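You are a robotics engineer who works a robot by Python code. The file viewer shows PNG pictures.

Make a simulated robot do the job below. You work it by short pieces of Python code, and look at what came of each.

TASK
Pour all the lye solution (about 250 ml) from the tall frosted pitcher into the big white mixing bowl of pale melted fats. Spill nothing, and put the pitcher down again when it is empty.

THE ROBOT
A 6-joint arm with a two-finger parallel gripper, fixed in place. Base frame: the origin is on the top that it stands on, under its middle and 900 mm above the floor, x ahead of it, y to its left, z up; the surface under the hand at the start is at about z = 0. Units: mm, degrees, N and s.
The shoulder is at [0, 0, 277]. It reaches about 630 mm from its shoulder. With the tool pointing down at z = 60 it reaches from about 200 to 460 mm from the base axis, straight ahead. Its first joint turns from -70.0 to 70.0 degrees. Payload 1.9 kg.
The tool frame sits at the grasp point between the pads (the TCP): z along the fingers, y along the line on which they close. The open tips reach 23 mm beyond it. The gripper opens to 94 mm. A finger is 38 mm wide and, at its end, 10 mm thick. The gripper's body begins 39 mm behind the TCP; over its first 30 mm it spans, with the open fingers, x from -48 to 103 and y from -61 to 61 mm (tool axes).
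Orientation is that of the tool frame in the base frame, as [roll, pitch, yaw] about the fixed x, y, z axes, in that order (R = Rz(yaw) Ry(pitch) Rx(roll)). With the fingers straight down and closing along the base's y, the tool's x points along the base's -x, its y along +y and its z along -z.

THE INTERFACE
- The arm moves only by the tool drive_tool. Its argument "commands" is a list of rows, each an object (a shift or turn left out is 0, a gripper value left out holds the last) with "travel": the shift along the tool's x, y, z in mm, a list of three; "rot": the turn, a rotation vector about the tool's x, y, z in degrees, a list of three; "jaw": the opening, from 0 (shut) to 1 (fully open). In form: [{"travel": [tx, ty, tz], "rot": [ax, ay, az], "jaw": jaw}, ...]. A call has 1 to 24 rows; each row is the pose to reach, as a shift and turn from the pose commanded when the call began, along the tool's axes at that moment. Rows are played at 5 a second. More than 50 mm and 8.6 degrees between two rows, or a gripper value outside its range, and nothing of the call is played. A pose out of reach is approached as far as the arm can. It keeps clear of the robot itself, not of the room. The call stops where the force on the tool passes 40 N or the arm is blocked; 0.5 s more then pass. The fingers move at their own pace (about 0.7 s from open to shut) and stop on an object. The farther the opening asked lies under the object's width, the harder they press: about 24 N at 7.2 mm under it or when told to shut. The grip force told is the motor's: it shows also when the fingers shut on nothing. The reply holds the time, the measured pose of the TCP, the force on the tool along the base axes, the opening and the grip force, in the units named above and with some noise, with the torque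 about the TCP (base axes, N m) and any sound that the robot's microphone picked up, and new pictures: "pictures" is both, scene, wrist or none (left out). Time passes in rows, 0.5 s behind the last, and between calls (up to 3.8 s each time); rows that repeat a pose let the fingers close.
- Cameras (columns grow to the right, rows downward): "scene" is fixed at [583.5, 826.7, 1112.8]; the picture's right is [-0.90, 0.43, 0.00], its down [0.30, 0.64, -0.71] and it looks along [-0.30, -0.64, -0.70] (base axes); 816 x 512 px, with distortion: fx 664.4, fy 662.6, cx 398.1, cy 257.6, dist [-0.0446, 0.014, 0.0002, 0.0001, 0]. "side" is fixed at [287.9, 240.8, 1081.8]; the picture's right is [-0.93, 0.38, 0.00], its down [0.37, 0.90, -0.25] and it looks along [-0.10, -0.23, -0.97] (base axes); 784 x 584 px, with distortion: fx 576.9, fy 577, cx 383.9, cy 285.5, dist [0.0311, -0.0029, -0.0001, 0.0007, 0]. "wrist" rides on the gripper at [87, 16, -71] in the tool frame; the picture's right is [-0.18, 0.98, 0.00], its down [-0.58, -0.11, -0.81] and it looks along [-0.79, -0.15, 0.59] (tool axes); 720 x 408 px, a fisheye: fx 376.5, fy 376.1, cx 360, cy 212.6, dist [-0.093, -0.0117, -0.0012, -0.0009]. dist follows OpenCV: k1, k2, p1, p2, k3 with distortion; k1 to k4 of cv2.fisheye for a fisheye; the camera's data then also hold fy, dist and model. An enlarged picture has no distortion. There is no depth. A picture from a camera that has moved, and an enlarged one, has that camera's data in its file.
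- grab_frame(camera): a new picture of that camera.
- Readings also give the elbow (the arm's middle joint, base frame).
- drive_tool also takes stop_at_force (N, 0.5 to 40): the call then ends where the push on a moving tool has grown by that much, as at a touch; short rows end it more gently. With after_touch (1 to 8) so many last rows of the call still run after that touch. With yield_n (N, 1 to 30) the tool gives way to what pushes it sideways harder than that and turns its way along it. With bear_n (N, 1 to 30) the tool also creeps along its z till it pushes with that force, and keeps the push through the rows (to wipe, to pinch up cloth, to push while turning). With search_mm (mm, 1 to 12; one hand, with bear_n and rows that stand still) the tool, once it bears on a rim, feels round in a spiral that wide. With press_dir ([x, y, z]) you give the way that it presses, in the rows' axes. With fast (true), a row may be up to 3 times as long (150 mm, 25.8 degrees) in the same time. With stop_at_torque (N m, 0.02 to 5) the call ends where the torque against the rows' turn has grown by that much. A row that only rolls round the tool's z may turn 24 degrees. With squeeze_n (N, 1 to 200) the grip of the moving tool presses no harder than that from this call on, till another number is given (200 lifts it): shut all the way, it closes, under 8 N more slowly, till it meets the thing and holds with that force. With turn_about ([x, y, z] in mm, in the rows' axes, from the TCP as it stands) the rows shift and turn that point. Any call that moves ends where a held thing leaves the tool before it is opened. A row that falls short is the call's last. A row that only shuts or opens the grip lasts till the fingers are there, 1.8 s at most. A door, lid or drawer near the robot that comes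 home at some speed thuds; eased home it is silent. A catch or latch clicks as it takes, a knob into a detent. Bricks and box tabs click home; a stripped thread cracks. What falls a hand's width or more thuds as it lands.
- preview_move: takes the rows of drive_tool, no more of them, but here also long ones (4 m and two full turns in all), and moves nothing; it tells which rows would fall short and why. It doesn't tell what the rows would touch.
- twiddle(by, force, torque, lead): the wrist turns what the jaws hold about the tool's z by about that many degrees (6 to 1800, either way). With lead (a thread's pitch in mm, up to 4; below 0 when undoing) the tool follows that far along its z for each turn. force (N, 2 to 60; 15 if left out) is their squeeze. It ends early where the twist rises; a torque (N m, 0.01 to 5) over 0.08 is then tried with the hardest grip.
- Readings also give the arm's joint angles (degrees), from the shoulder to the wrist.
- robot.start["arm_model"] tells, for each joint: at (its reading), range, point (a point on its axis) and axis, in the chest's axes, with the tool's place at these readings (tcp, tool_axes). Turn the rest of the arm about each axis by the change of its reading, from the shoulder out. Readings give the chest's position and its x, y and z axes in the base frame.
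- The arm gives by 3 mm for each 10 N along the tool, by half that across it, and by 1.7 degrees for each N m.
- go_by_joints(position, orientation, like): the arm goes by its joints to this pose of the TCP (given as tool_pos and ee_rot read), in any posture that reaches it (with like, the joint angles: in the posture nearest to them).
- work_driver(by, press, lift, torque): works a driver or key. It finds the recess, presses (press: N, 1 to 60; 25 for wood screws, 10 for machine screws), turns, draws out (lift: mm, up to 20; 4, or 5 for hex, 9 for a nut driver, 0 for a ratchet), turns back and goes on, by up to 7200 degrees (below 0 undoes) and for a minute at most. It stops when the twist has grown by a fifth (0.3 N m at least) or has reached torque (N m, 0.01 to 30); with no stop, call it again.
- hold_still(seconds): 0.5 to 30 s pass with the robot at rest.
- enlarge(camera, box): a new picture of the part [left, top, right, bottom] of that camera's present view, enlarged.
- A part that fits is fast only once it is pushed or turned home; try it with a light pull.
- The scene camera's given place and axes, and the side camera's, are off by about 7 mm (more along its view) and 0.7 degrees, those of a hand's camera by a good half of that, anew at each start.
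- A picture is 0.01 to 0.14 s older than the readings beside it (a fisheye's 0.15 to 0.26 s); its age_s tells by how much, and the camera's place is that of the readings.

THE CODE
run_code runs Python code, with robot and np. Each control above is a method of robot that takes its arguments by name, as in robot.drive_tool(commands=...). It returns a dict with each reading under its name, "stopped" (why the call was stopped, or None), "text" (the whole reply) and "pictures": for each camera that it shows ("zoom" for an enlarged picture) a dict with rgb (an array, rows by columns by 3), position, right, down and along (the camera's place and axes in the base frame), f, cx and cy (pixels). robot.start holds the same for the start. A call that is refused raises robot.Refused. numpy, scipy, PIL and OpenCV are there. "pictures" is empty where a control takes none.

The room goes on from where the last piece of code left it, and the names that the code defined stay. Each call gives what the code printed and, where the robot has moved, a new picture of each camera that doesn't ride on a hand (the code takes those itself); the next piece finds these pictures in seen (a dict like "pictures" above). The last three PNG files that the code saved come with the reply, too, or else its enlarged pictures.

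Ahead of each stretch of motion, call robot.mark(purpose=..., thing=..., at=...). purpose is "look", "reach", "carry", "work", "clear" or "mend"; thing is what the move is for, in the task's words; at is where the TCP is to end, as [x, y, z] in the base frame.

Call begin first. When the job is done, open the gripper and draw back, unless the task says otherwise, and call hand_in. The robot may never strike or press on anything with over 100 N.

Request:
begin()

```text
The code runs in /workdir/runs/start0.
t: 0.0
tool_pos: [180.4, 261.9, 367.8]
ee_rot: [179.9, 0.0, 179.9]
ft_force: [-0.5, -0.2, 0.2]
torque: [-0.02, -0.03, 0.01]
opening: 94.3
gripper_force: 0.1
joint angles: [-55.5, 20.9, 0.0, 68.6, -35.4, 110.1, 20.0]
elbow: [64.1, 93.9, 510.1]
chest position: [0.6, 0.9, 277.3]
chest axes: [[1.0, 0.0, 0.0], [0.0, 1.0, 0.0], [0.0, 0.0, 1.0]]
at 0 s; pictures: scene, side
```

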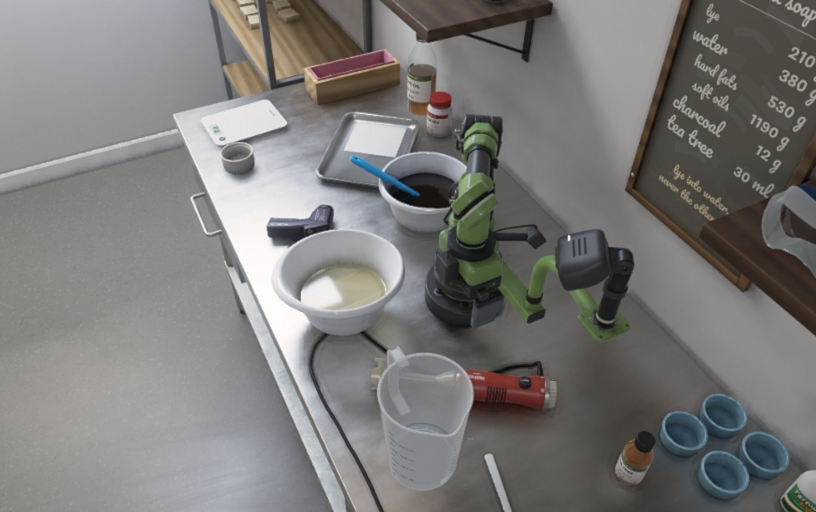

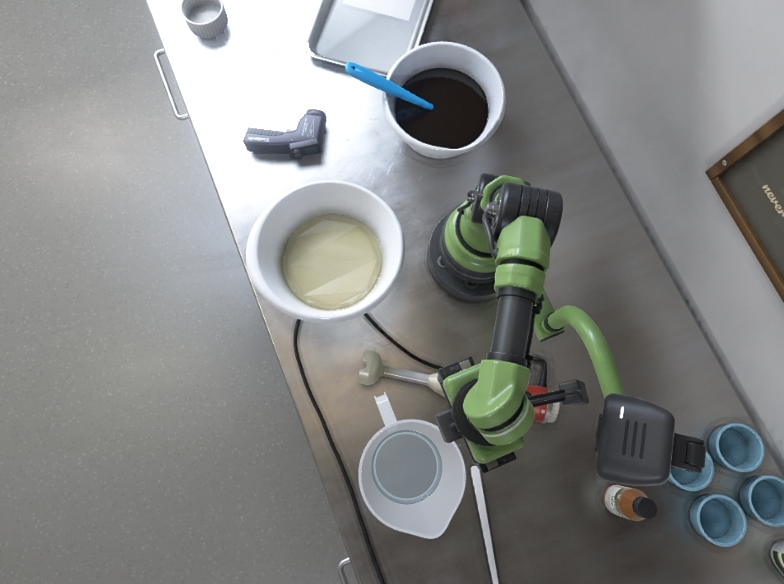

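```python
import json
print({k:(v if k not in('pictures',) else list(v.keys())) for k,v in robot.start.items()})
for k,p in robot.start['pictures'].items():
    print(k,{a:b for a,b in p.items() if a!='rgb'})
from PIL import Image
r=robot.enlarge(camera='scene',box=[340,320,510,500]); Image.fromarray(r['pictures']['zoom']['rgb']).save('a.png'); print({a:b for a,b in r['pictures']['zoom'].items() if a!='rgb'}); z1=r['pictures']['zoom']
r=robot.enlarge(camera='side',box=[330,380,500,550]); Image.fromarray(r['pictures']['zoom']['rgb']).save('b.png'); print({a:b for a,b in r['pictures']['zoom'].items() if a!='rgb'}); z2=r['pictures']['zoom']
r=robot.grab_frame(camera='wrist'); Image.fromarray(r['pictures']['wrist']['rgb']).save('c.png'); w0=r['pictures']['wrist']; print({a:b for a,b in w0.items() if a!='rgb'})
```

```text
{'stopped': None, 'text': 't: 0.0\ntool_pos: [180.4, 261.9, 367.8]\nee_rot: [179.9, 0.0, 179.9]\nft_force: [-0.5, -0.2, 0.2]\ntorque: [-0.02, -0.03, 0.01]\nopening: 94.3\ngripper_force: 0.1\njoint angles: [-55.5, 20.9, 0.0, 68.6, -35.4, 110.1, 20.0]\nelbow: [64.1, 93.9, 510.1]\nchest position: [0.6, 0.9, 277.3]\nchest axes: [[1.0, 0.0, 0.0], [0.0, 1.0, 0.0], [0.0, 0.0, 1.0]]', 't': 0.0, 'tool_pos': [180.4, 261.9, 367.8], 'ee_rot': [179.9, 0.0, 179.9], 'ft_force': [-0.5, -0.2, 0.2], 'torque': [-0.02, -0.03, 0.01], 'opening': 94.3, 'gripper_force': 0.1, 'joint angles': [-55.5, 20.9, 0.0, 68.6, -35.4, 110.1, 20.0], 'elbow': [64.1, 93.9, 510.1], 'chest position': [0.6, 0.9, 277.3], 'chest axes': [[1.0, 0.0, 0.0], [0.0, 1.0, 0.0], [0.0, 0.0, 1.0]], 'pictures': ['scene', 'wrist', 'side'], 'arm_model': {'at': [-55.5, 20.92, 0.0, 68.6, -35.43, 110.1, 20.0], 'range': [[-68.0, 68.0], [-84.0, 118.0], [0.0, 0.0], [2.0, 147.0], [-164.0, 164.0], [-164.0, 164.0], [-172.0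, 172.0]], 'point': [[0.0, 0.0, -107.0], [0.0, 0.0, 0.0], [15.6, 22.7, 72.2], [65.0, 94.5, 232.0], [101.5, 147.7, 256.8], [179.5, 261.2, 258.0], [179.4, 261.3, 198.0]], 'axis': [[0.0, 0.0, -1.0], [-0.8241, 0.5664, 0.0], [0.0, 0.0, 0.0], [-0.8241, 0.5664, 0.0], [0.5664, 0.8241, 0.0085], [-0.2958, 0.8154, -0.4977], [-0.0017, 0.0024, -1.0]], 'slides': [False, False, False, False, False, False, False], 'tcp': [179.2, 261.6, 91.0], 'tool_axes': [[-1.0, 0.0014, 0.0017], [0.0015, 1.0, 0.0024], [-0.0017, 0.0024, -1.0]]}}
scene {'position': array([ 583.5,  826.7, 1112.8]), 'right': array([-0.9038,  0.428 ,  0.    ]), 'down': array([ 0.301 ,  0.6356, -0.711 ]), 'along': array([-0.3043, -0.6426, -0.7032]), 'f': 664.4, 'cx': 398.1, 'cy': 257.6, 'fy': 662.6, 'dist': array([-0.0446,  0.014 ,  0.0002,  0.0001,  0.    ]), 'model': 'radial', 'age_s': 0.021}
wrist {'position': array([ 91.8, 276.7, 439.9]), 'right': array([0.1878, 0.9822, 0.0033]), 'down': array([ 0.5828, -0.1141,  0.8045]), 'along': array([ 0.7906, -0.1491, -0.594 ]), 'f': 376.5, 'cx': 360.0, 'cy': 212.6, 'fy': 376.1, 'dist': array([-0.093 , -0.0117, -0.0012, -0.0009]), 'model': 'fisheye', 'age_s': 0.191}
side {'position': array([ 287.9,  240.8, 1081.8]), 'right': array([-0.9258,  0.3781,  0.    ]), 'down': array([ 0.3658,  0.8958, -0.2523]), 'along': array([-0.0954, -0.2336, -0.9676]), 'f': 576.9, 'cx': 383.9, 'cy': 285.5, 'fy': 577.0, 'dist': array([ 0.0311, -0.0029, -0.0001,  0.0007,  0.    ]), 'model': 'radial', 'age_s': 0.038}
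{'position': array([ 583.5,  826.7, 1112.8]), 'right': array([-0.9038,  0.428 ,  0.    ]), 'down': array([ 0.301 ,  0.6356, -0.711 ]), 'along': array([-0.3043, -0.6426, -0.7032]), 'f': 1860.7, 'cx': 332.0, 'cy': -175.3, 'age_s': 0.021}
{'position': array([ 287.9,  240.8, 1081.8]), 'right': array([-0.9258,  0.3781,  0.    ]), 'down': array([ 0.3658,  0.8958, -0.2523]), 'along': array([-0.0954, -0.2336, -0.9676]), 'f': 2002.3, 'cx': 284.3, 'cy': -327.4, 'age_s': 0.038}
{'position': array([ 91.8, 276.7, 439.9]), 'right': array([0.1878, 0.9822, 0.0033]), 'down': array([ 0.5828, -0.1141,  0.8045]), 'along': array([ 0.7906, -0.1491, -0.594 ]), 'f': 376.5, 'cx': 360.0, 'cy': 212.6, 'fy': 376.1, 'dist': array([-0.093 , -0.0117, -0.0012, -0.0009]), 'model': 'fisheye', 'age_s': 0.191}
at 0 s; pictures: a.png, b.png, c.png
```

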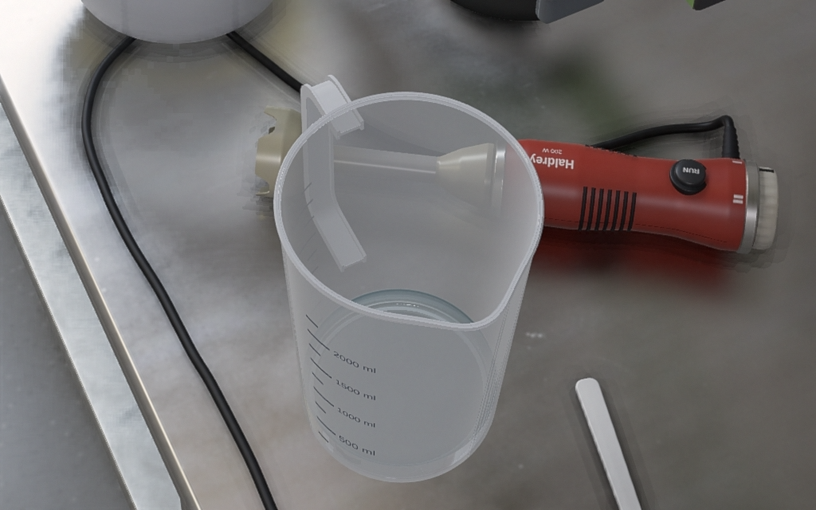

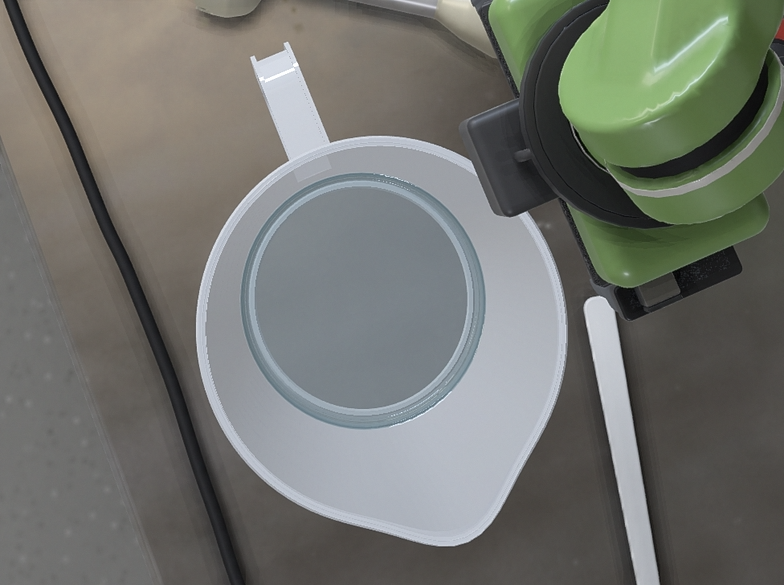

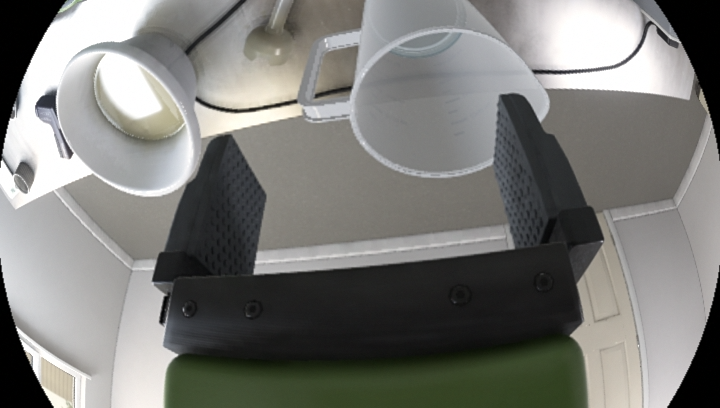

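```python
def zoom(cam,box,name):
    r=robot.enlarge(camera=cam,box=box); p=r['pictures']['zoom']; Image.fromarray(p['rgb']).save(name); print(name,p['rgb'].shape,p['f'],p['cx'],p['cy']); return p
z3=zoom('scene',[365,335,455,425],'a.png')
z4=zoom('wrist',[270,0,450,150],'b.png')
z5=zoom('side',[355,385,435,445],'c.png')
```

```text
a.png (510, 816, 3) 3736.9 340.9 -436.9
b.png (720, 720, 3) 1243.5 359.9 890.4
c.png (585, 784, 3) 5646.5 283.5 -972.9
at 0 s; pictures: a.png, b.png, c.png
```

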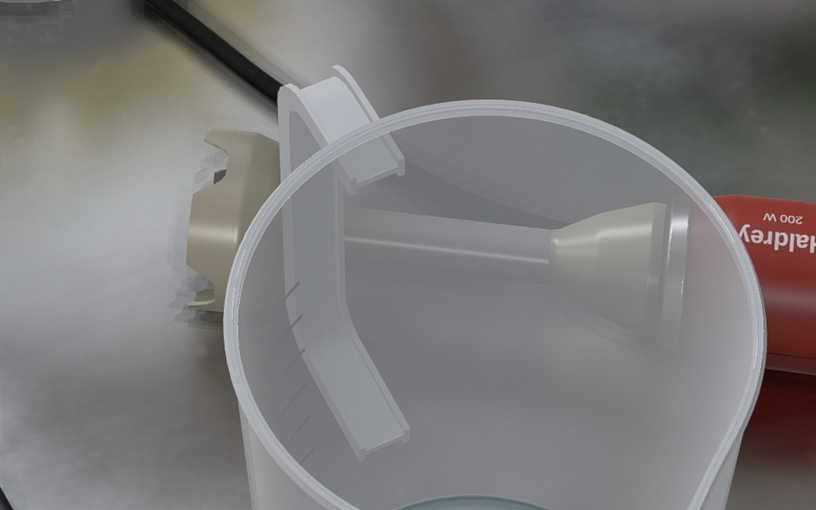

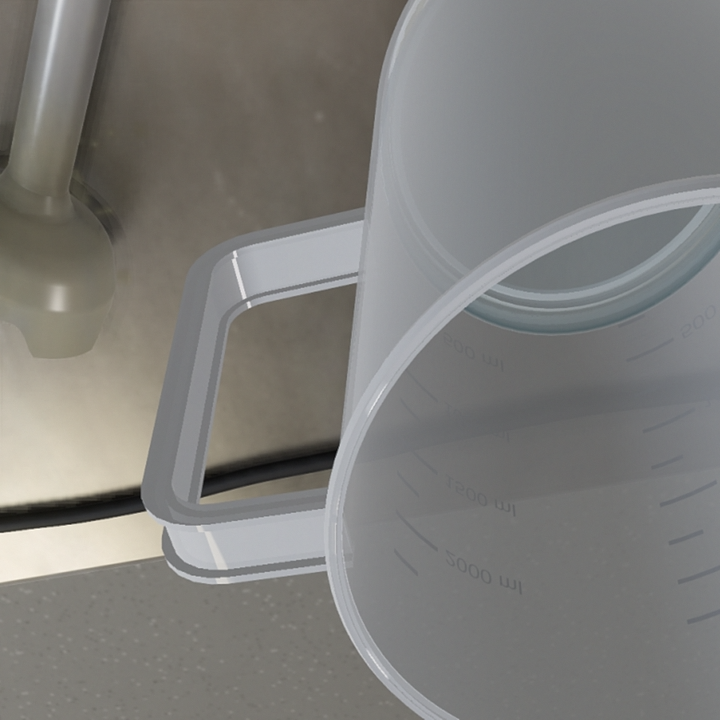

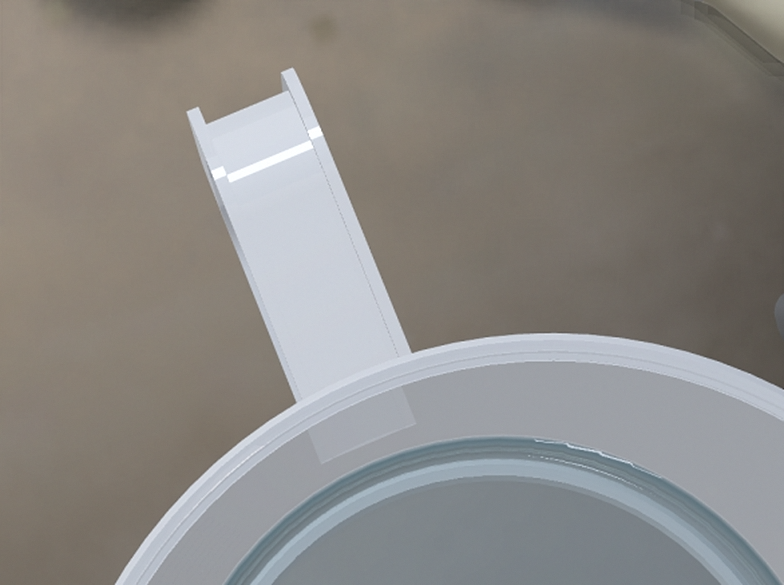

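```python
z6=zoom('scene',[260,215,420,345],'a.png')
z7=zoom('side',[230,165,420,335],'b.png')
z8=zoom('wrist',[280,0,580,200],'c.png')
```

```text
a.png (510, 816, 3) 2592.8 635.4 166.8
b.png (585, 784, 3) 1986.7 594.2 414.2
c.png (720, 720, 3) 635.5 162.2 640.4
at 0 s; pictures: a.png, b.png, c.png
```

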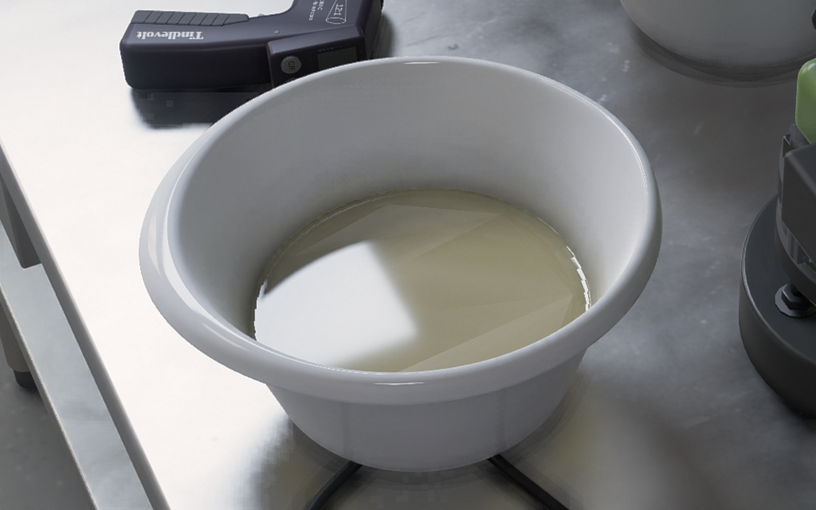

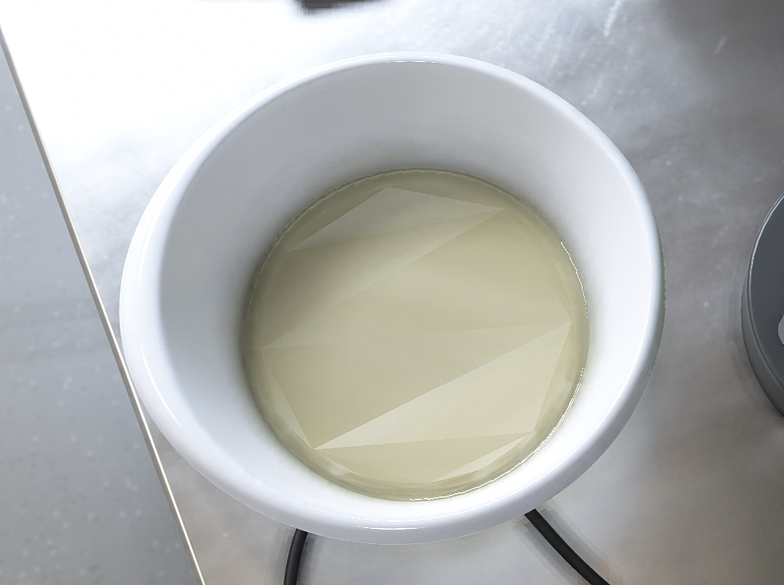

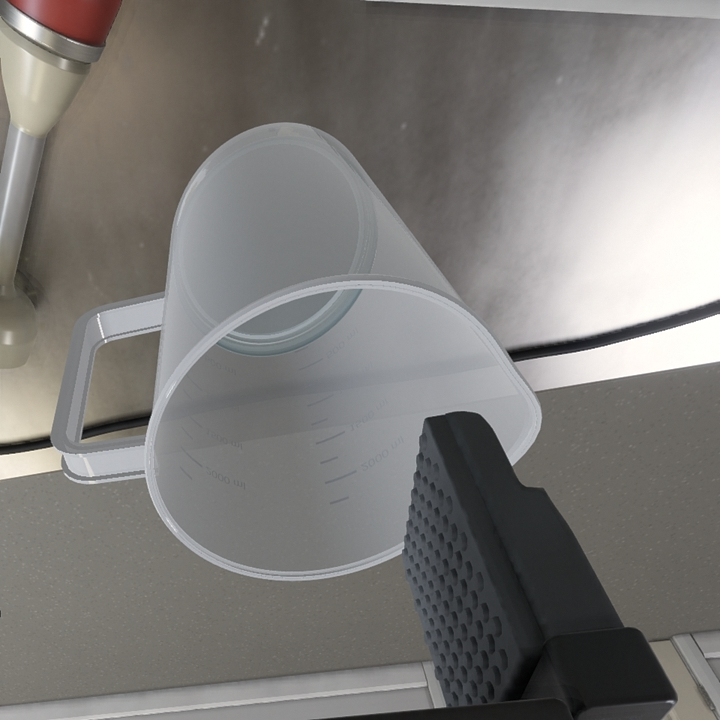

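```python
import cv2
from scipy.optimize import least_squares
from scipy.spatial.transform import Rotation as Rot
np.set_printoptions(precision=1,suppress=True)
def ray(p,u,v):
    if 'dist' in p:
        K=np.array([[p['f'],0,p['cx']],[0,p['fy'],p['cy']],[0,0,1]])
        pt=np.array([[[u,v]]],float)
        xy=(cv2.fisheye.undistortPoints(pt,K,np.array(p['dist'])) if p['model']=='fisheye' else cv2.undistortPoints(pt,K,np.array(p['dist'])))[0,0]
    else: xy=((u-p['cx'])/p['f'],(v-p['cy'])/p['f'])
    d=p['along']+xy[0]*p['right']+xy[1]*p['down']; return np.array(p['position']),d/np.linalg.norm(d)
def atz(p,u,v,z):
    o,d=ray(p,u,v); return o+d*(z-o[2])/d[2]
def tri(*obs):
    A=np.zeros((3,3));b=np.zeros(3);rs=[ray(*o) for o in obs]
    for o,d in rs:
        M=np.eye(3)-np.outer(d,d);A+=M;b+=M@o
    x=np.linalg.solve(A,b); return x,[round(float(np.linalg.norm(np.cross(x-o,d))),1) for o,d in rs]
def proj(p,X):
    X=np.atleast_2d(X)-p['position']; c=np.stack([X@p['right'],X@p['down'],X@p['along']],1)
    if 'dist' in p:
        K=np.array([[p['f'],0,p['cx']],[0,p['fy'],p['cy']],[0,0,1]])
        if p['model']=='fisheye': return cv2.fisheye.projectPoints(c[None].astype(float),np.zeros(3),np.zeros(3),K,np.array(p['dist']))[0][0]
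        return cv2.projectPoints(c.astype(float),np.zeros(3),np.zeros(3),K,np.array(p['dist']))[0][:,0]
    return np.stack([p['cx']+p['f']*c[:,0]/c[:,2],p['cy']+p['f']*c[:,1]/c[:,2]],1)
def circ(P):
    P=np.array(P); f=lambda q:np.hypot(P[:,0]-q[0],P[:,1]-q[1])-q[2]
    s=least_squares(f,[P[:,0].mean(),P[:,1].mean(),60]); return s.x,np.abs(s.fun).max().round(1)
rim_side=[(197,330),(205,270),(240,203),(290,161),(330,142),(385,136),(440,145),(545,240),(567,320),(213,410),(260,476)]
rim_scene=[(224,320),(240,245),(290,177),(380,118),(480,100),(600,118),(700,180),(750,250),(767,330),(245,415)]
rim_wr=[(146,450),(160,395),(215,327),(290,290),(370,276),(160,510),(210,560),(290,580),(360,571)]
for z in (200,210,220,230,240,250,260):
    print(z,circ([atz(z2,*q,z) for q in rim_side]),circ([atz(z3,*q,z) for q in rim_scene]),circ([atz(z8,*q,z) for q in rim_wr]))
print('spout',tri((z1,487,326),(z2,463,543),(z8,542,415)))
print('handle outer top corner +x',tri((z3,285,86),(z5,194,112),(z4,170,560)))
print('handle outer top corner -x',tri((z3,337,67),(z5,288,72),(z4,150,507)))
print('handle root top +x',tri((z3,349,182),(z5,322,463),(z4,350,565)))
print('handle root top -x',tri((z3,402,160),(z5,415,423)))
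print('handle root bottom -x',tri((z3,409,440),(z4,364,208)))
```

```text
200 (array([270.1, 305.6,  77.8]), np.float64(0.4)) (array([280.6, 291.7,  78.5]), np.float64(0.6)) (array([289. , 315.3,  81.6]), np.float64(1.1))
210 (array([270.3, 304.8,  76.9]), np.float64(0.4)) (array([283.9, 297.5,  77.6]), np.float64(0.6)) (array([280.8, 313.7,  78.2]), np.float64(1.0))
220 (array([270.5, 304.1,  76.1]), np.float64(0.4)) (array([287.2, 303.4,  76.8]), np.float64(0.6)) (array([272.6, 312.1,  74.8]), np.float64(1.0))
230 (array([270.7, 303.4,  75.2]), np.float64(0.4)) (array([290.5, 309.3,  75.9]), np.float64(0.6)) (array([264.3, 310.5,  71.4]), np.float64(0.9))
240 (array([270.9, 302.6,  74.3]), np.float64(0.4)) (array([293.8, 315.1,  75. ]), np.float64(0.6)) (array([256.1, 308.9,  68. ]), np.float64(0.9))
250 (array([271.1, 301.9,  73.4]), np.float64(0.4)) (array([297.2, 321. ,  74.2]), np.float64(0.6)) (array([247.9, 307.3,  64.6]), np.float64(0.8))
260 (array([271.3, 301.2,  72.5]), np.float64(0.4)) (array([300.5, 326.8,  73.3]), np.float64(0.6)) (array([239.7, 305.7,  61.2]), np.float64(0.8))
spout (array([275.9, 394.2, 213.3]), [9.3, 3.4, 7.4])
handle outer top corner +x (array([287.3, 182.5, 180.1]), [9.7, 8.8, 7.4])
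handle outer top corner -x (array([270.5, 182.7, 180.5]), [8.9, 8.1, 7.5])
handle root top +x (array([288.2, 234.6, 194.9]), [11.4, 8.5, 3.8])
handle root top -x (array([273.1, 234.2, 201.3]), [8.7, 8.7])
handle root bottom -x (array([274.5, 239.4,  48.6]), [7.0, 7.0])
at 0 s; pictures: none, as the robot has not moved
```

```python
z9=zoom('side',[410,170,570,320],'a.png')
z10=zoom('scene',[410,200,570,340],'b.png')
z11=zoom('side',[420,340,600,490],'c.png')
```

```text
a.png (585, 784, 3) 2252.4 -20.8 450.1
b.png (510, 816, 3) 2405.9 73.9 209.8
c.png (585, 784, 3) 2258.6 -99.1 -212.5
at 0 s; pictures: a.png, b.png, c.png
```

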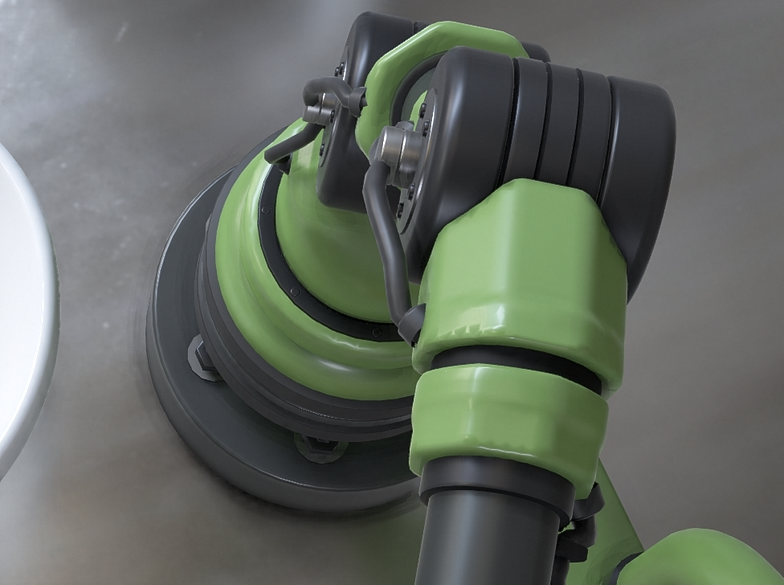

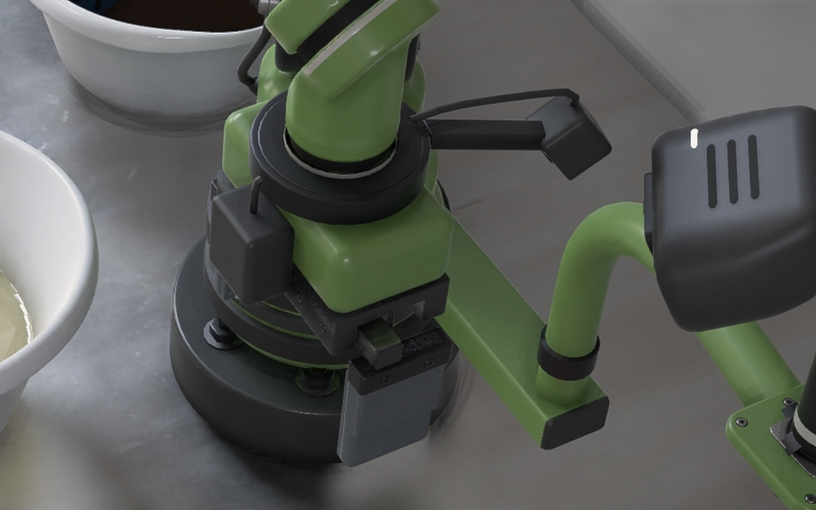

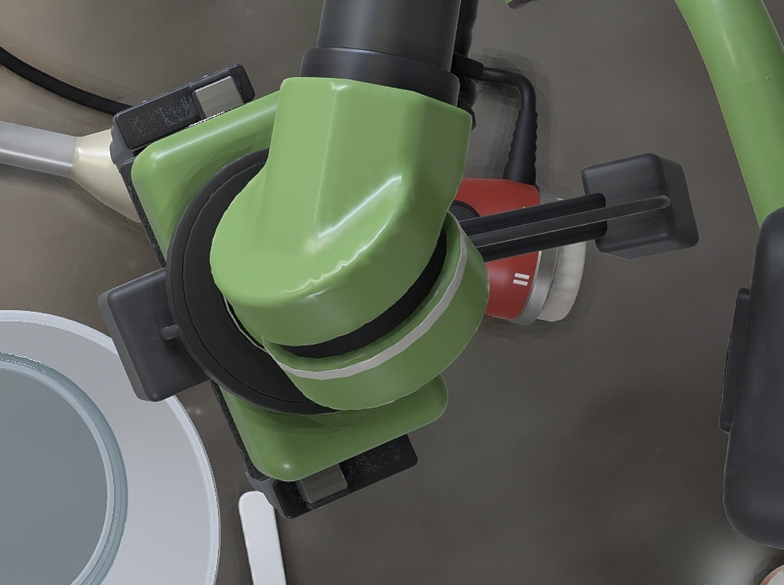

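```python
print(proj(z10,[[180.4+19,319,344.8],[180.4-19,319,344.8],[180.4+19,309,344.8]]))
print(proj(z8,[[180.4+19,309,344.8],[180.4-19,309,344.8],[180.4-19,319,344.8]]))
print(proj(w0,[[180.4+19,309,344.8],[180.4-19,309,344.8],[180.4-19,319,344.8],[180.4+19,214.8,344.8],[180.4-19,214.8,344.8],[180.4-19,204.8,344.8]]))
bs_top=[(155,300),(165,255),(190,205),(230,168),(170,385),(220,445),(290,478),(360,487),(410,478)]
bs_bot=[(165,410),(220,475),(290,510),(350,515),(410,497)]
bc_top=[(172,305),(180,270),(200,240),(185,350),(230,392),(290,412),(335,415)]
bc_bot=[(185,400),(230,440),(290,461),(335,464)]
for z in (0,20,30,40,50): print(z,circ([atz(z9,*q,z) for q in bs_top]),circ([atz(z10,*q,z) for q in bc_top]))
print(circ([atz(z9,*q,0) for q in bs_bot]),circ([atz(z10,*q,0) for q in bc_bot]))
print(tri((z9,205,357),(z10,222,330)),tri((z9,322,443),(z10,317,378)))
z12=zoom('wrist',[130,100,310,300],'a.png')
z13=zoom('wrist',[460,70,640,270],'b.png')
z14=zoom('wrist',[30,0,330,220],'c.png')
```

```text
[[391.7 473.4]
 [471.  442.7]
 [379.2 456.3]]
[[402.1 559.1]
 [427.1 404.4]
 [490.2 394.1]]
[[493.4 167.5]
 [499.6  88.4]
 [527.1  87.3]
 [261.  196.3]
 [222.3 129.9]
 [199.6 135.8]]
0 (array([-13.4, -19.4,  92.3]), np.float64(1.4)) (array([  1.7, -46.9,  90.5]), np.float64(0.9))
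20 (array([ -7.8, -14.6,  90.6]), np.float64(1.4)) (array([ 12.2, -31.2,  88.9]), np.float64(0.9))
30 (array([ -5. , -12.2,  89.7]), np.float64(1.4)) (array([ 17.4, -23.3,  88.1]), np.float64(0.8))
40 (array([-2.3, -9.8, 88.9]), np.float64(1.3)) (array([ 22.6, -15.5,  87.3]), np.float64(0.8))
50 (array([ 0.5, -7.4, 88. ]), np.float64(1.3)) (array([27.9, -7.6, 86.5]), np.float64(0.8))
(array([-1.5, -6.2, 88.9]), np.float64(0.6)) (array([ 20.4, -14.3,  90.9]), np.float64(0.1))
(array([ 76.2, -15. ,  45. ]), [9.3, 9.3]) (array([44. , 45.7, 48.8]), [10.5, 10.5])
a.png (720, 720, 3) 1067.2 849.1 409.5
b.png (720, 720, 3) 817.7 -225.5 514.0
c.png (720, 720, 3) 330.7 708.9 708.9
at 0 s; pictures: a.png, b.png, c.png
```

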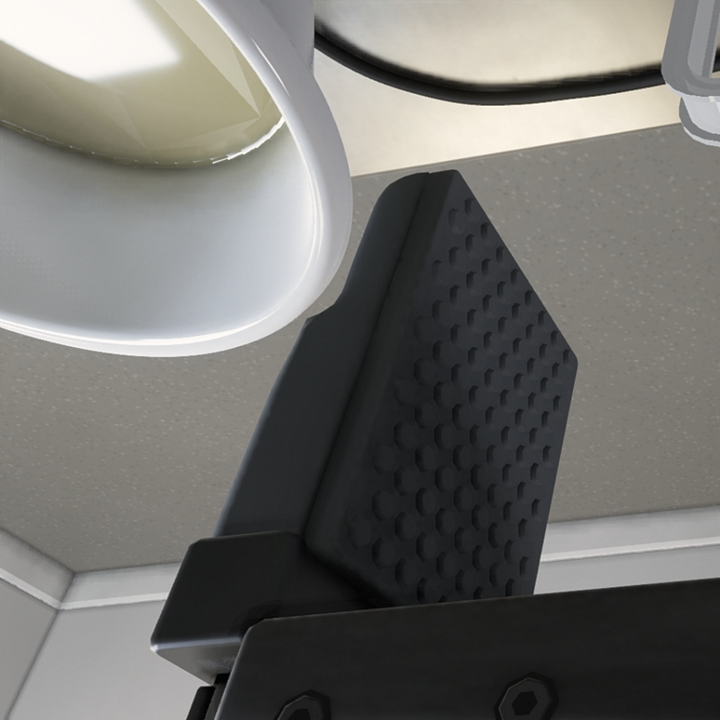

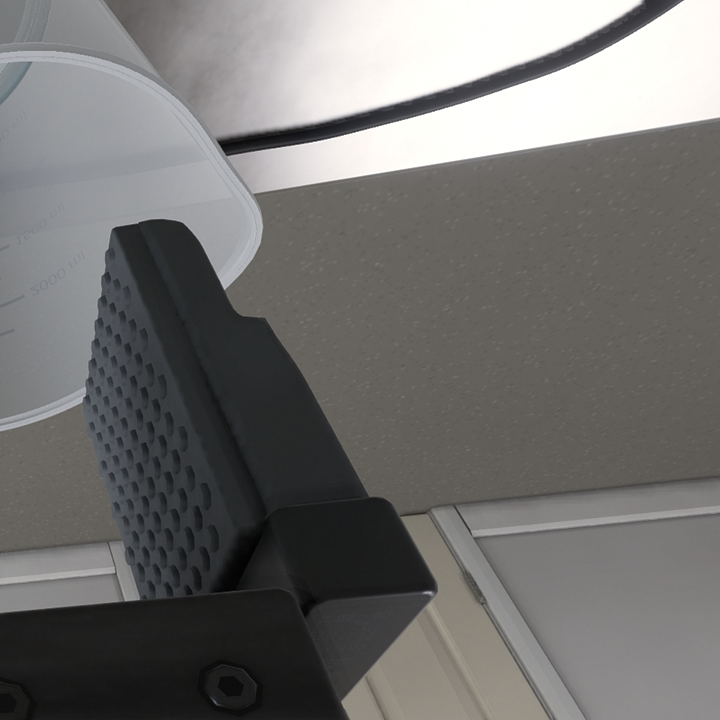

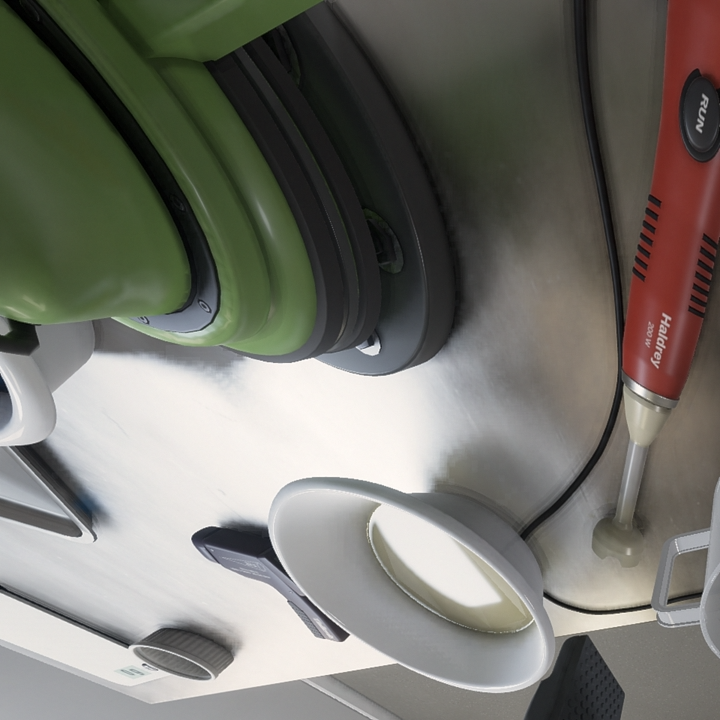

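```python
def corr(p,c):
    q=dict(p); R=Rot.from_rotvec(np.radians(c[3:6])).as_matrix()
    q['position']=np.array(p['position'])+c[:3]
    for k in('right','down','along'): q[k]=R@np.array(p[k])
    return q
sc=robot.start['pictures']['scene']; sd=robot.start['pictures']['side']
def which(p):
    x=p['position']; return 0 if abs(x[0]-583.5)<1 else (1 if abs(x[2]-1081.8)<1 else 2)
pts={'spout':[(z1,487,326),(z2,463,543),(z8,542,415)],
 'hb1':[(z3,349,182),(z5,322,463),(z4,350,565)],
 'hb2':[(z3,402,160),(z5,415,423)],
 'hb3':[(z3,409,440),(z4,364,208)],
 'ho1':[(z3,285,86),(z5,194,112),(z4,170,560)],
 'ho2':[(z3,337,67),(z5,288,72),(z4,150,507)],
 'bolt1':[(z9,205,357),(z10,222,330)],
 'bolt2':[(z9,322,443),(z10,317,378)],
 'spat':[(z1,587,380),(z2,597,297)],
 'run':[(z1,688,171),(z14,704,113)],
}
wt={'spout':.4,'ho1':.3,'ho2':.3,'bolt1':.5,'bolt2':.5,'run':.5}
known=[(z10,343,465,[199.4,317,345]),(z10,425,437,[161.4,317,345]),(z12,457,170,[161.9,214.8,345.3]),(z12,578,362,[198.9,214.8,345.3]),(z13,112,227,[161.9,309,345.3])]
bowl_side=[(420,53),(520,75),(610,145),(655,230),(664,300),(640,400),(570,485),(480,533),(390,545),(300,528)]
bowl_scene=[(420,56),(520,70),(600,107),(650,170),(662,225),(330,68)]
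names=list(pts)
def res(x):
    C=x[:18].reshape(3,6); h,Rb,px,py,pz,pr=x[18:24]; X=x[24:].reshape(-1,3); r=[]
    cp=lambda p:corr(p,C[which(p)])
    for i,s in enumerate((1,1,.6)): r+=list(C[i,:3]/(5*s))+list(C[i,3:]/(.5*s))
    for p,L,z,cx,cy,rad in((z9,bs_top,h,0,0,Rb),(z10,bc_top,h,0,0,Rb),(z9,bs_bot,0,0,0,Rb),(z10,bc_bot,0,0,0,Rb),(z2,rim_side,pz,px,py,pr),(z3,rim_scene,pz,px,py,pr),(z8,rim_wr,pz,px,py,pr)):
        q=cp(p)
        for u,v in L:
            P=atz(q,u,v,z); r.append((np.hypot(P[0]-cx,P[1]-cy)-rad)/1.2)
    for n,Xi in zip(names,X):
        for p,u,v in pts[n]:
            o,d=ray(cp(p),u,v); r+=list(np.cross(Xi-o,d)*wt.get(n,1))
    for p,u,v,P in known:
        o,d=ray(cp(p),u,v); r+=list(np.cross(np.array(P)-o,d)/1.2)
    r.append((X[names.index('spat')][2]-3)/2)
    return np.array(r)
x0=np.r_[np.zeros(18),47,88,272,305,220,76,np.concatenate([tri(*pts[n])[0] for n in names])]
s=least_squares(res,x0); x=s.x; C=x[:18].reshape(3,6)
np.set_printoptions(precision=2,suppress=True)
print(C,x[18:24],s.cost,np.abs(s.fun).max())
cp=lambda p:corr(p,C[which(p)])
for n in names: print(n,tri(*[(cp(p),u,v) for p,u,v in pts[n]]))
for z in (100,110,120,130,140): print(z,circ([atz(cp(z7),*q,z) for q in bowl_side]),circ([atz(cp(z6),*q,z) for q in bowl_scene]))
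```

```text
[[-6.58  1.97 -4.3  -0.1   0.07 -1.05]
 [ 1.    1.19 -2.09  0.33  0.04 -0.01]
 [-3.9  -0.98  2.91  0.05 -0.11 -0.  ]] [ 44.42  88.67 271.08 310.94 220.8   75.96] 36.54521839674835 3.7726451221475044
spout (array([270.71, 399.03, 216.18]), [1.5, 2.3, 2.1])
hb1 (array([280.63, 240.48, 201.93]), [1.4, 3.8, 3.0])
hb2 (array([266.05, 244.03, 209.49]), [0.2, 0.2])
hb3 (array([263.03, 245.61,  59.35]), [0.5, 0.5])
ho1 (array([279.1 , 189.65, 188.77]), [0.5, 1.7, 1.7])
ho2 (array([262.51, 189.98, 189.17]), [1.4, 2.3, 1.7])
bolt1 (array([68.89, -0.38, 54.34]), [1.8, 1.8])
bolt2 (array([36.42, 58.5 , 54.88]), [0.2, 0.2])
spat (array([157.62, 356.56,   1.07]), [0.7, 0.7])
run (array([ 40.03, 284.02,  66.96]), [0.4, 0.4])
100 (array([257.25, -86.24, 133.63]), np.float64(0.6)) (array([ 250.07, -102.76,  136.34]), np.float64(1.2))
110 (array([257.57, -82.89, 132.27]), np.float64(0.5)) (array([253.31, -93.52, 134.99]), np.float64(1.2))
120 (array([257.89, -79.54, 130.9 ]), np.float64(0.5)) (array([256.55, -84.29, 133.64]), np.float64(1.1))
130 (array([258.22, -76.19, 129.54]), np.float64(0.5)) (array([259.79, -75.05, 132.28]), np.float64(1.1))
140 (array([258.54, -72.84, 128.18]), np.float64(0.5)) (array([263.03, -65.82, 130.93]), np.float64(1.1))
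at 0 s; pictures: none, as the robot has not moved
```

```python
def atx(p,u,v,x):
    o,d=ray(p,u,v); return o+d*(x-o[0])/d[0]
q=cp(z4)
print('near flange outer'); 
for uv in [(364,208),(290,222),(235,237),(205,252),(190,272),(170,360),(150,455),(141,495),(150,513),(185,525),(260,517),(328,508)]: print(uv,atx(q,*uv,262))
print('near flange inner')
for uv in [(362,219),(240,249),(215,268),(205,300),(172,480),(180,497),(200,503),(328,488)]: print(uv,atx(q,*uv,262))
q=cp(z3)
print('scene +x flange')
for uv in [(349,182),(300,103),(287,86),(278,97),(283,230),(288,320),(360,460),(363,452),(300,340),(294,300),(290,115),(300,112),(352,194)]: print(uv,atx(q,*uv,280.5))
q=cp(z5)
for uv in [(187,112),(199,107),(281,72),(293,68),(297,402),(411,352)]: print(uv,atz(q,*uv,192))
print('spatula',tri((cp(sc),354,159),(cp(sd),349,67)))
print('dark bowl',circ([atz(cp(sd),*uv,120) for uv in [(385,100),(445,42),(506,100),(445,158),(400,62)]]))
print('head',tri((cp(sc),576,237),(cp(sd),622,412)), tri((cp(sc),560,262),(cp(sd),598,438)))
print('bottom',circ([atz(cp(z2),*uv,20) for uv in [(241,300),(363,173),(486,300),(363,429),(277,211),(450,390)]]),circ([atz(cp(z2),*uv,3) for uv in [(255,298),(362,187),(468,298),(362,409)]]))
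for z in (30,40,50,60): print(z,circ([atz(cp(z7),*uv,z) for uv in [(245,335),(420,168),(590,330),(420,500),(295,218),(545,450)]]),circ([atz(cp(z6),*uv,z) for uv in [(255,310),(290,240),(420,188),(540,220),(590,300)]]))
print('table edge',[atz(cp(sd),*uv,0) for uv in [(147,0),(250,283),(357,580)]])
```

```text
near flange outer
(364, 208) [262.   245.43  62.31]
(290, 222) [262.   222.95  61.82]
(235, 237) [262.   206.1   64.31]
(205, 252) [262.   197.18  69.86]
(190, 272) [262.   193.35  80.11]
(170, 360) [262.   191.36 126.18]
(150, 455) [262.   189.94 168.95]
(141, 495) [262.   189.26 185.08]
(150, 513) [262.   192.33 192.88]
(185, 525) [262.   201.63 199.78]
(260, 517) [262.   219.9  201.42]
(328, 508) [262.   236.07 202.23]
near flange inner
(362, 219) [262.   244.79  68.75]
(240, 249) [262.   208.08  72.25]
(215, 268) [262.   200.99  80.64]
(205, 300) [262.   199.19  97.85]
(172, 480) [262.   196.78 181.1 ]
(180, 497) [262.   199.45 188.54]
(200, 503) [262.   204.74 192.24]
(328, 488) [262.   235.99 194.71]
scene +x flange
(349, 182) [280.5  237.5  199.38]
(300, 103) [280.5  204.24 198.52]
(287, 86) [280.5  195.15 196.27]
(278, 97) [280.5  188.48 182.95]
(283, 230) [280.5  190.4  115.57]
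(288, 320) [280.5  193.05  68.5 ]
(360, 460) [280.5  246.03  59.97]
(363, 452) [280.5  248.1   67.65]
(300, 340) [280.5  202.08  69.02]
(294, 300) [280.5  197.92  86.35]
(290, 115) [280.5  196.99 183.94]
(300, 112) [280.5  204.16 193.96]
(352, 194) [280.5  239.51 195.88]
(187, 112) [280.12 187.71 192.  ]
(199, 107) [278.12 187.7  192.  ]
(281, 72) [264.36 187.56 192.  ]
(293, 68) [262.4 187.7 192. ]
(297, 402) [280.88 234.48 192.  ]
(411, 352) [261.9 234.2 192. ]
spatula (array([ 103.09, -364.69,  176.07]), [2.3, 2.3])
dark bowl (array([ -48.79, -273.13,  116.4 ]), np.float64(4.8))
head (array([ 45.48, 317.95, 464.78]), [5.3, 5.3]) (array([ 76.52, 333.47, 443.16]), [2.1, 2.1])
bottom (array([270.35, 310.39,  61.7 ]), np.float64(0.5)) (array([270.5 , 310.02,  54.66]), np.float64(0.1))
30 (array([256.66, -85.53,  95.76]), np.float64(1.6)) (array([ 246.85, -105.28,   94.05]), np.float64(0.6))
40 (array([256.97, -82.41,  94.85]), np.float64(1.5)) (array([249.91, -96.62,  93.18]), np.float64(0.5))
50 (array([257.28, -79.29,  93.94]), np.float64(1.5)) (array([252.97, -87.96,  92.31]), np.float64(0.5))
60 (array([257.58, -76.17,  93.03]), np.float64(1.5)) (array([256.03, -79.3 ,  91.44]), np.float64(0.5))
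table edge [array([ 417.39, -801.49,    0.  ]), array([ 419.23, -114.36,    0.  ]), array([419.25, 448.01,   0.  ])]
at 0 s; pictures: none, as the robot has not moved
```

```python
z15=zoom('scene',[500,210,660,350],'a.png')
z16=zoom('side',[530,290,730,510],'b.png')
```

```text
a.png (510, 816, 3) 2397.3 -252.1 173.3
b.png (585, 784, 3) 1543.7 -259.7 -12.0
at 0 s; pictures: a.png, b.png
```

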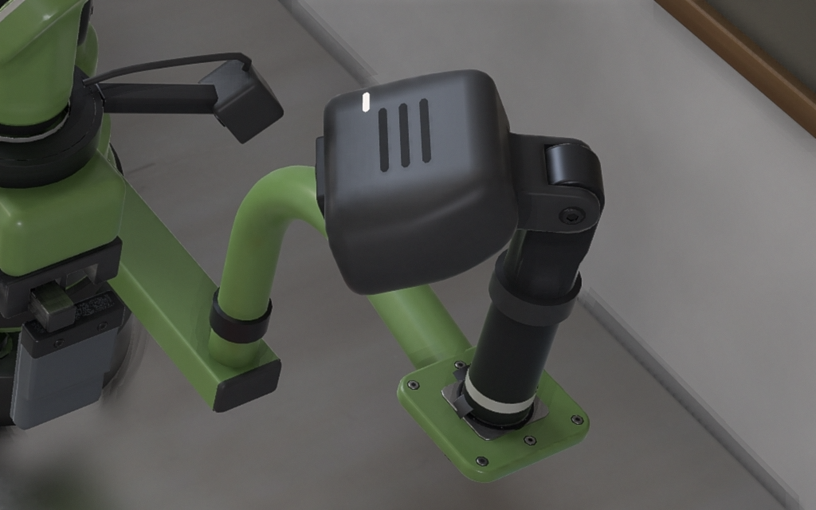

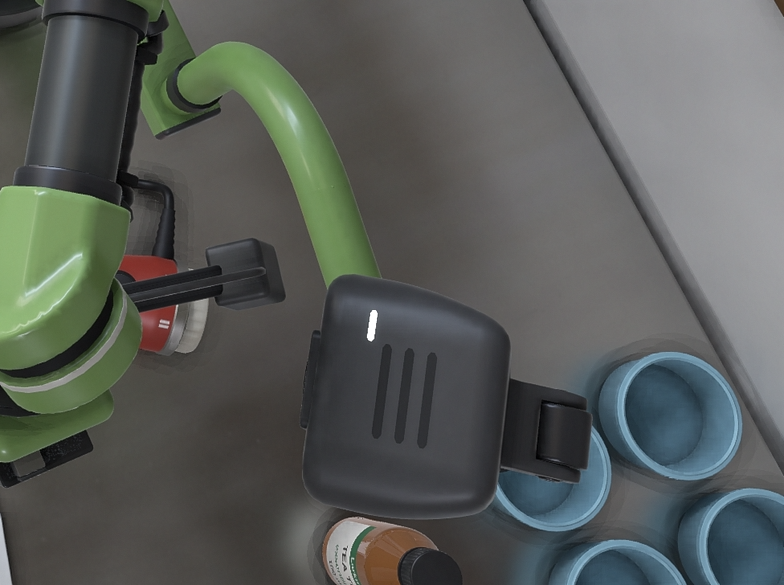

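```python
am=robot.start['arm_model']; idx=[0,1,3,4,5,6]
q0=np.array(am['at'])[idx]; rng=np.array(am['range'])[idx]
PT=np.array(am['point'])[idx]+[0,0,277.]; AX=np.array(am['axis'])[idx]; AX/=np.linalg.norm(AX,axis=1)[:,None]
tcp0=np.array(am['tcp'])+[0,0,277.]; R0=Rot.from_matrix(np.array(am['tool_axes']).T).as_matrix()
def fk(q,full=False):
    R=np.eye(3);t=np.zeros(3);ps=[]
    for i in range(6):
        ps.append(R@PT[i]+t)
        Ri=Rot.from_rotvec(AX[i]*np.radians(q[i]-q0[i])).as_matrix()
        t=t+R@(PT[i]-Ri@PT[i]);R=R@Ri
    return (R@tcp0+t,R@R0,ps) if full else (R@tcp0+t,R@R0)
def ik(p,R,qs):
    def f(q):
        a,b=fk(q); return np.r_[a-p,200*Rot.from_matrix(b@R.T).as_rotvec()]
    s=least_squares(f,np.clip(qs,rng[:,0]+.01,rng[:,1]-.01),bounds=(rng[:,0],rng[:,1])); return s.x,np.linalg.norm(s.fun)
def Rg(th):
    c,s=np.cos(np.radians(th)),np.sin(np.radians(th)); z=np.array([0,c,-s]);x=np.array([0,s,c]); return np.stack([x,np.cross(z,x),z],1)
Rx=lambda a:Rot.from_euler('x',a,degrees=True).as_matrix()
Rz=lambda a:Rot.from_euler('z',a,degrees=True).as_matrix()
# pitcher interior model, origin at base centre, spout along +y
zz,yy,xx=np.meshgrid(np.arange(4,221,2.),np.arange(-80,92,2.),np.arange(-80,81,2.),indexing='ij')
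ang=np.degrees(np.arctan2(xx,yy)); rr=60+13.5*zz/221+12*np.clip(1-np.abs(ang)/28,0,1)*np.clip((zz-170)/48,0,1)
m=np.hypot(xx,yy)<rr; V=np.stack([xx[m],yy[m],zz[m]],1); lip=np.array([0,86,218.])
print('vol',len(V)*8/1000)
for t in (60,65,68,70,72,74,76,78,80,82,84,86,88,90):
    h=((V-lip)@Rx(-t).T)[:,2]; print(t,(h<0).sum()*8/1000,end=' | ')
print()
PC=np.array([271,310.5,0])
for th in (35,45,55):
    G=np.array([271,196,165.]); q,e=ik(G,Rg(th),q0+[20,0,30,0,-30,90]); print('grasp',th,q,e, fk(q,True)[2][4])
    for yaw in (0,-20,20):
      qq=q
      for t,L in ((0,[271,399,320]),(15,[275,200,380]),(40,[265,20,330]),(60,[258,-90,230]),(75,[258,-90,175]),(90,[258,-90,160]),(110,[258,-90,160])):
        Rp=Rz(yaw*min(1,t/40))@Rx(-t); p=np.array(L)+Rp@(G-PC-lip); qq,e=ik(p,Rp@Rg(th),qq); print('  ',yaw,t,p,qq,round(e,1))
```

```text
vol 3082.048
60 903.704 | 65 610.568 | 68 452.696 | 70 357.36 | 72 268.696 | 74 190.776 | 76 121.36 | 78 66.992 | 80 25.408 | 82 3.08 | 84 0.0 | 86 0.0 | 88 0.0 | 90 0.0 | 
grasp 35 [-12.32  43.48 119.5   73.15  62.23   4.15] 2.6294607897860083e-13 [271.    59.18 260.76]
   0 0 [271.  198.5 267. ] [-12.83  24.41 115.34  55.82  66.    31.27] 0.0
   0 15 [275.    -7.39 380.7 ] [ 22.65  15.98  83.51  -3.88 119.41  25.89] 0.0
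   0 40 [ 265.   -167.66  418.28] [ 38.55  30.87  39.18 -60.9  164.   -17.28] 3.7
   0 60 [ 258.   -236.15  377.14] [ 40.66  28.04  54.46 -42.26 115.6   10.49] 0.0
   0 75 [ 258.   -193.09  354.95] [ 27.79  14.47  84.77 -43.38  85.56  41.78] 0.0
   0 90 [ 258.  -143.   360.5] [ 10.37   8.2   97.47 -61.03  84.62  66.3 ] 0.0
   0 110 [258.   -71.23 366.54] [-14.26  10.84 104.06 -85.69 104.82  85.27] 0.0
   -20 0 [271.  198.5 267. ] [-12.83  24.41 115.34  55.82  66.    31.27] 0.0
   -20 15 [247.93  -5.61 380.7 ] [ 25.59   7.23  95.5    1.32 111.61  31.7 ] 0.0
   -20 40 [ 200.82 -156.34  418.28] [ 46.64  11.35  69.92 -35.14 133.02  17.24] 0.0
   -20 60 [ 208.01 -227.34  377.14] [ 45.09  17.27  71.78 -39.   107.86  30.44] 0.0
   -20 75 [ 222.74 -186.87  354.95] [ 28.8   11.    89.62 -47.66  91.97  58.02] 0.0
   -20 90 [ 239.87 -139.8   360.5 ] [ 10.35  11.48  93.09 -65.73 100.56  75.15] 0.0
   -20 110 [264.42 -72.36 366.54] [-10.23  21.6   88.09 -90.93 126.44  79.21] 0.0
   20 0 [271.  198.5 267. ] [-12.83  24.41 115.34  55.82  66.    31.27] 0.0
   20 15 [302.07  -5.61 380.7 ] [ 19.52  25.19  69.18 -11.   130.11  18.91] 0.0
   20 40 [ 329.18 -156.34  418.28] [ 30.11  39.57  27.14 -62.32 164.   -28.57] 35.0
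   20 60 [ 307.99 -227.34  377.14] [ 35.2   40.67  30.95 -50.91 131.47 -13.99] 0.0
   20 75 [ 293.26 -186.87  354.95] [ 25.95  17.48  80.38 -37.85  80.67  24.89] 0.0
   20 90 [ 276.13 -139.8   360.5 ] [ 11.57   5.16 101.32 -53.84  68.89  54.15] 0.0
   20 110 [251.58 -72.36 366.54] [-15.34  -0.56 118.25 -84.04  84.24  86.7 ] 0.0
grasp 45 [-16.04  39.34 118.18  69.22  50.41  19.18] 2.2045657858281533e-13 [271.    77.9  283.08]
   0 0 [271.  198.5 267. ] [-16.53  22.01 111.48  45.17  59.34  48.01] 0.0
   0 15 [275.    -7.39 380.7 ] [ 18.29  13.97  81.71  -9.89 115.32  32.99] 0.0
   0 40 [ 265.   -167.66  418.28] [ 34.52  26.85  44.21 -54.   145.84  -1.41] 0.0
   0 60 [ 258.   -236.15  377.14] [ 36.79  22.46  65.18 -43.01 100.39  22.69] 0.0
   0 75 [ 258.   -193.09  354.95] [ 23.02  12.12  91.56 -52.42  78.9   54.36] 0.0
   0 90 [ 258.  -143.   360.5] [  5.52   8.35 102.64 -72.49  84.91  76.95] 0.0
   0 110 [258.   -71.23 366.54] [-17.25  13.69 107.64 -95.64 110.3   89.64] 0.0
   -20 0 [271.  198.5 267. ] [-16.53  22.01 111.48  45.17  59.34  48.01] 0.0
   -20 15 [247.93  -5.61 380.7 ] [ 20.45   5.56  92.9   -5.45 108.16  39.98] 0.0
   -20 40 [ 200.82 -156.34  418.28] [ 40.97   8.82  71.87 -39.8  126.15  25.32] 0.0
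   -20 60 [ 208.01 -227.34  377.14] [ 39.97  14.39  77.41 -45.02 100.1   40.26] 0.0
   -20 75 [ 222.74 -186.87  354.95] [ 23.34  10.64  93.58 -57.81  90.72  67.51] 0.0
   -20 90 [ 239.87 -139.8   360.5 ] [  5.88  13.22  96.   -76.02 103.92  80.78] 0.0
   -20 110 [264.42 -72.36 366.54] [ -12.46   24.79   90.24 -101.47  133.08   78.55] 0.0
   20 0 [271.  198.5 267. ] [-16.53  22.01 111.48  45.17  59.34  48.01] 0.0
   20 15 [302.07  -5.61 380.7 ] [ 15.77  22.82  68.33 -16.04 125.04  25.15] 0.0
   20 40 [ 329.18 -156.34  418.28] [ 27.04  40.48  21.52 -70.24 164.   -29.32] 20.3
   20 60 [ 307.99 -227.34  377.14] [ 32.5   30.07  52.4  -41.43 103.37   4.92] 0.0
   20 75 [ 293.26 -186.87  354.95] [ 22.28  13.41  89.75 -44.57  68.54  39.  ] 0.0
   20 90 [ 276.13 -139.8   360.5 ] [  6.98   3.7  108.5  -67.5   65.25  70.17] 0.0
   20 110 [251.58 -72.36 366.54] [-19.26   1.75 123.41 -95.99  89.8   95.83] 0.0
grasp 55 [-20.3   36.55 115.62  58.45  40.86  38.9 ] 1.351494817900918e-13 [271.   100.21 301.8 ]
   0 0 [271.  198.5 267. ] [-20.76  21.   106.84  30.7   56.59  65.51] 0.0
   0 15 [275.    -7.39 380.7 ] [ 13.2   12.4   80.45 -17.13 112.05  40.04] 0.0
   0 40 [ 265.   -167.66  418.28] [ 30.02  21.55  53.14 -50.76 128.95  12.57] 0.0
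   0 60 [ 258.   -236.15  377.14] [ 32.7   18.1   74.77 -47.57  88.24  35.03] 0.0
   0 75 [ 258.   -193.09  354.95] [ 18.39  10.87  98.03 -63.9   75.35  67.58] 0.0
   0 90 [ 258.  -143.   360.5] [  1.38   9.58 107.57 -84.22  87.78  86.42] 0.0
   0 110 [258.   -71.23 366.54] [ -19.24   17.16  111.09 -105.5   116.96   92.69] 0.0
   -20 0 [271.  198.5 267. ] [-20.76  21.   106.84  30.7   56.59  65.51] 0.0
   -20 15 [247.93  -5.61 380.7 ] [ 14.51   4.53  90.72 -13.68 105.94  48.09] 0.0
   -20 40 [ 200.82 -156.34  418.28] [ 34.74   6.64  74.69 -45.96 120.31  33.5 ] 0.0
   -20 60 [ 208.01 -227.34  377.14] [ 34.75  12.31  83.15 -52.97  94.36  50.51] 0.0
   -20 75 [ 222.74 -186.87  354.95] [ 18.34  11.19  97.59 -68.53  91.62  76.31] 0.0
   -20 90 [ 239.87 -139.8   360.5 ] [  2.25  15.61  99.04 -86.07 108.51  85.24] 0.0
   -20 110 [264.42 -72.36 366.54] [ -13.92   28.15   92.7  -112.6   140.7    76.52] 0.0
   20 0 [271.  198.5 267. ] [-20.76  21.   106.84  30.7   56.59  65.51] 0.0
   20 15 [302.07  -5.61 380.7 ] [ 11.37  20.69  68.21 -22.06 120.35  31.45] 0.0
   20 40 [ 329.18 -156.34  418.28] [ 23.75  42.04  15.45 -78.44 164.   -30.16] 5.5
   20 60 [ 307.99 -227.34  377.14] [ 29.91  52.38   2.   -75.42 146.62 -26.16] 38.5
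   20 75 [ 293.26 -186.87  354.95] [ 19.81  53.6    2.   -88.17 146.06 -19.03] 94.3
   20 90 [ 276.13 -139.8   360.5 ] [   5.8    53.24    2.   -111.79  153.26  -16.77] 132.5
   20 110 [251.58 -72.36 366.54] [ -14.57   58.53    2.   -147.99  164.    -13.96] 167.5
at 0 s; pictures: none, as the robot has not moved
```

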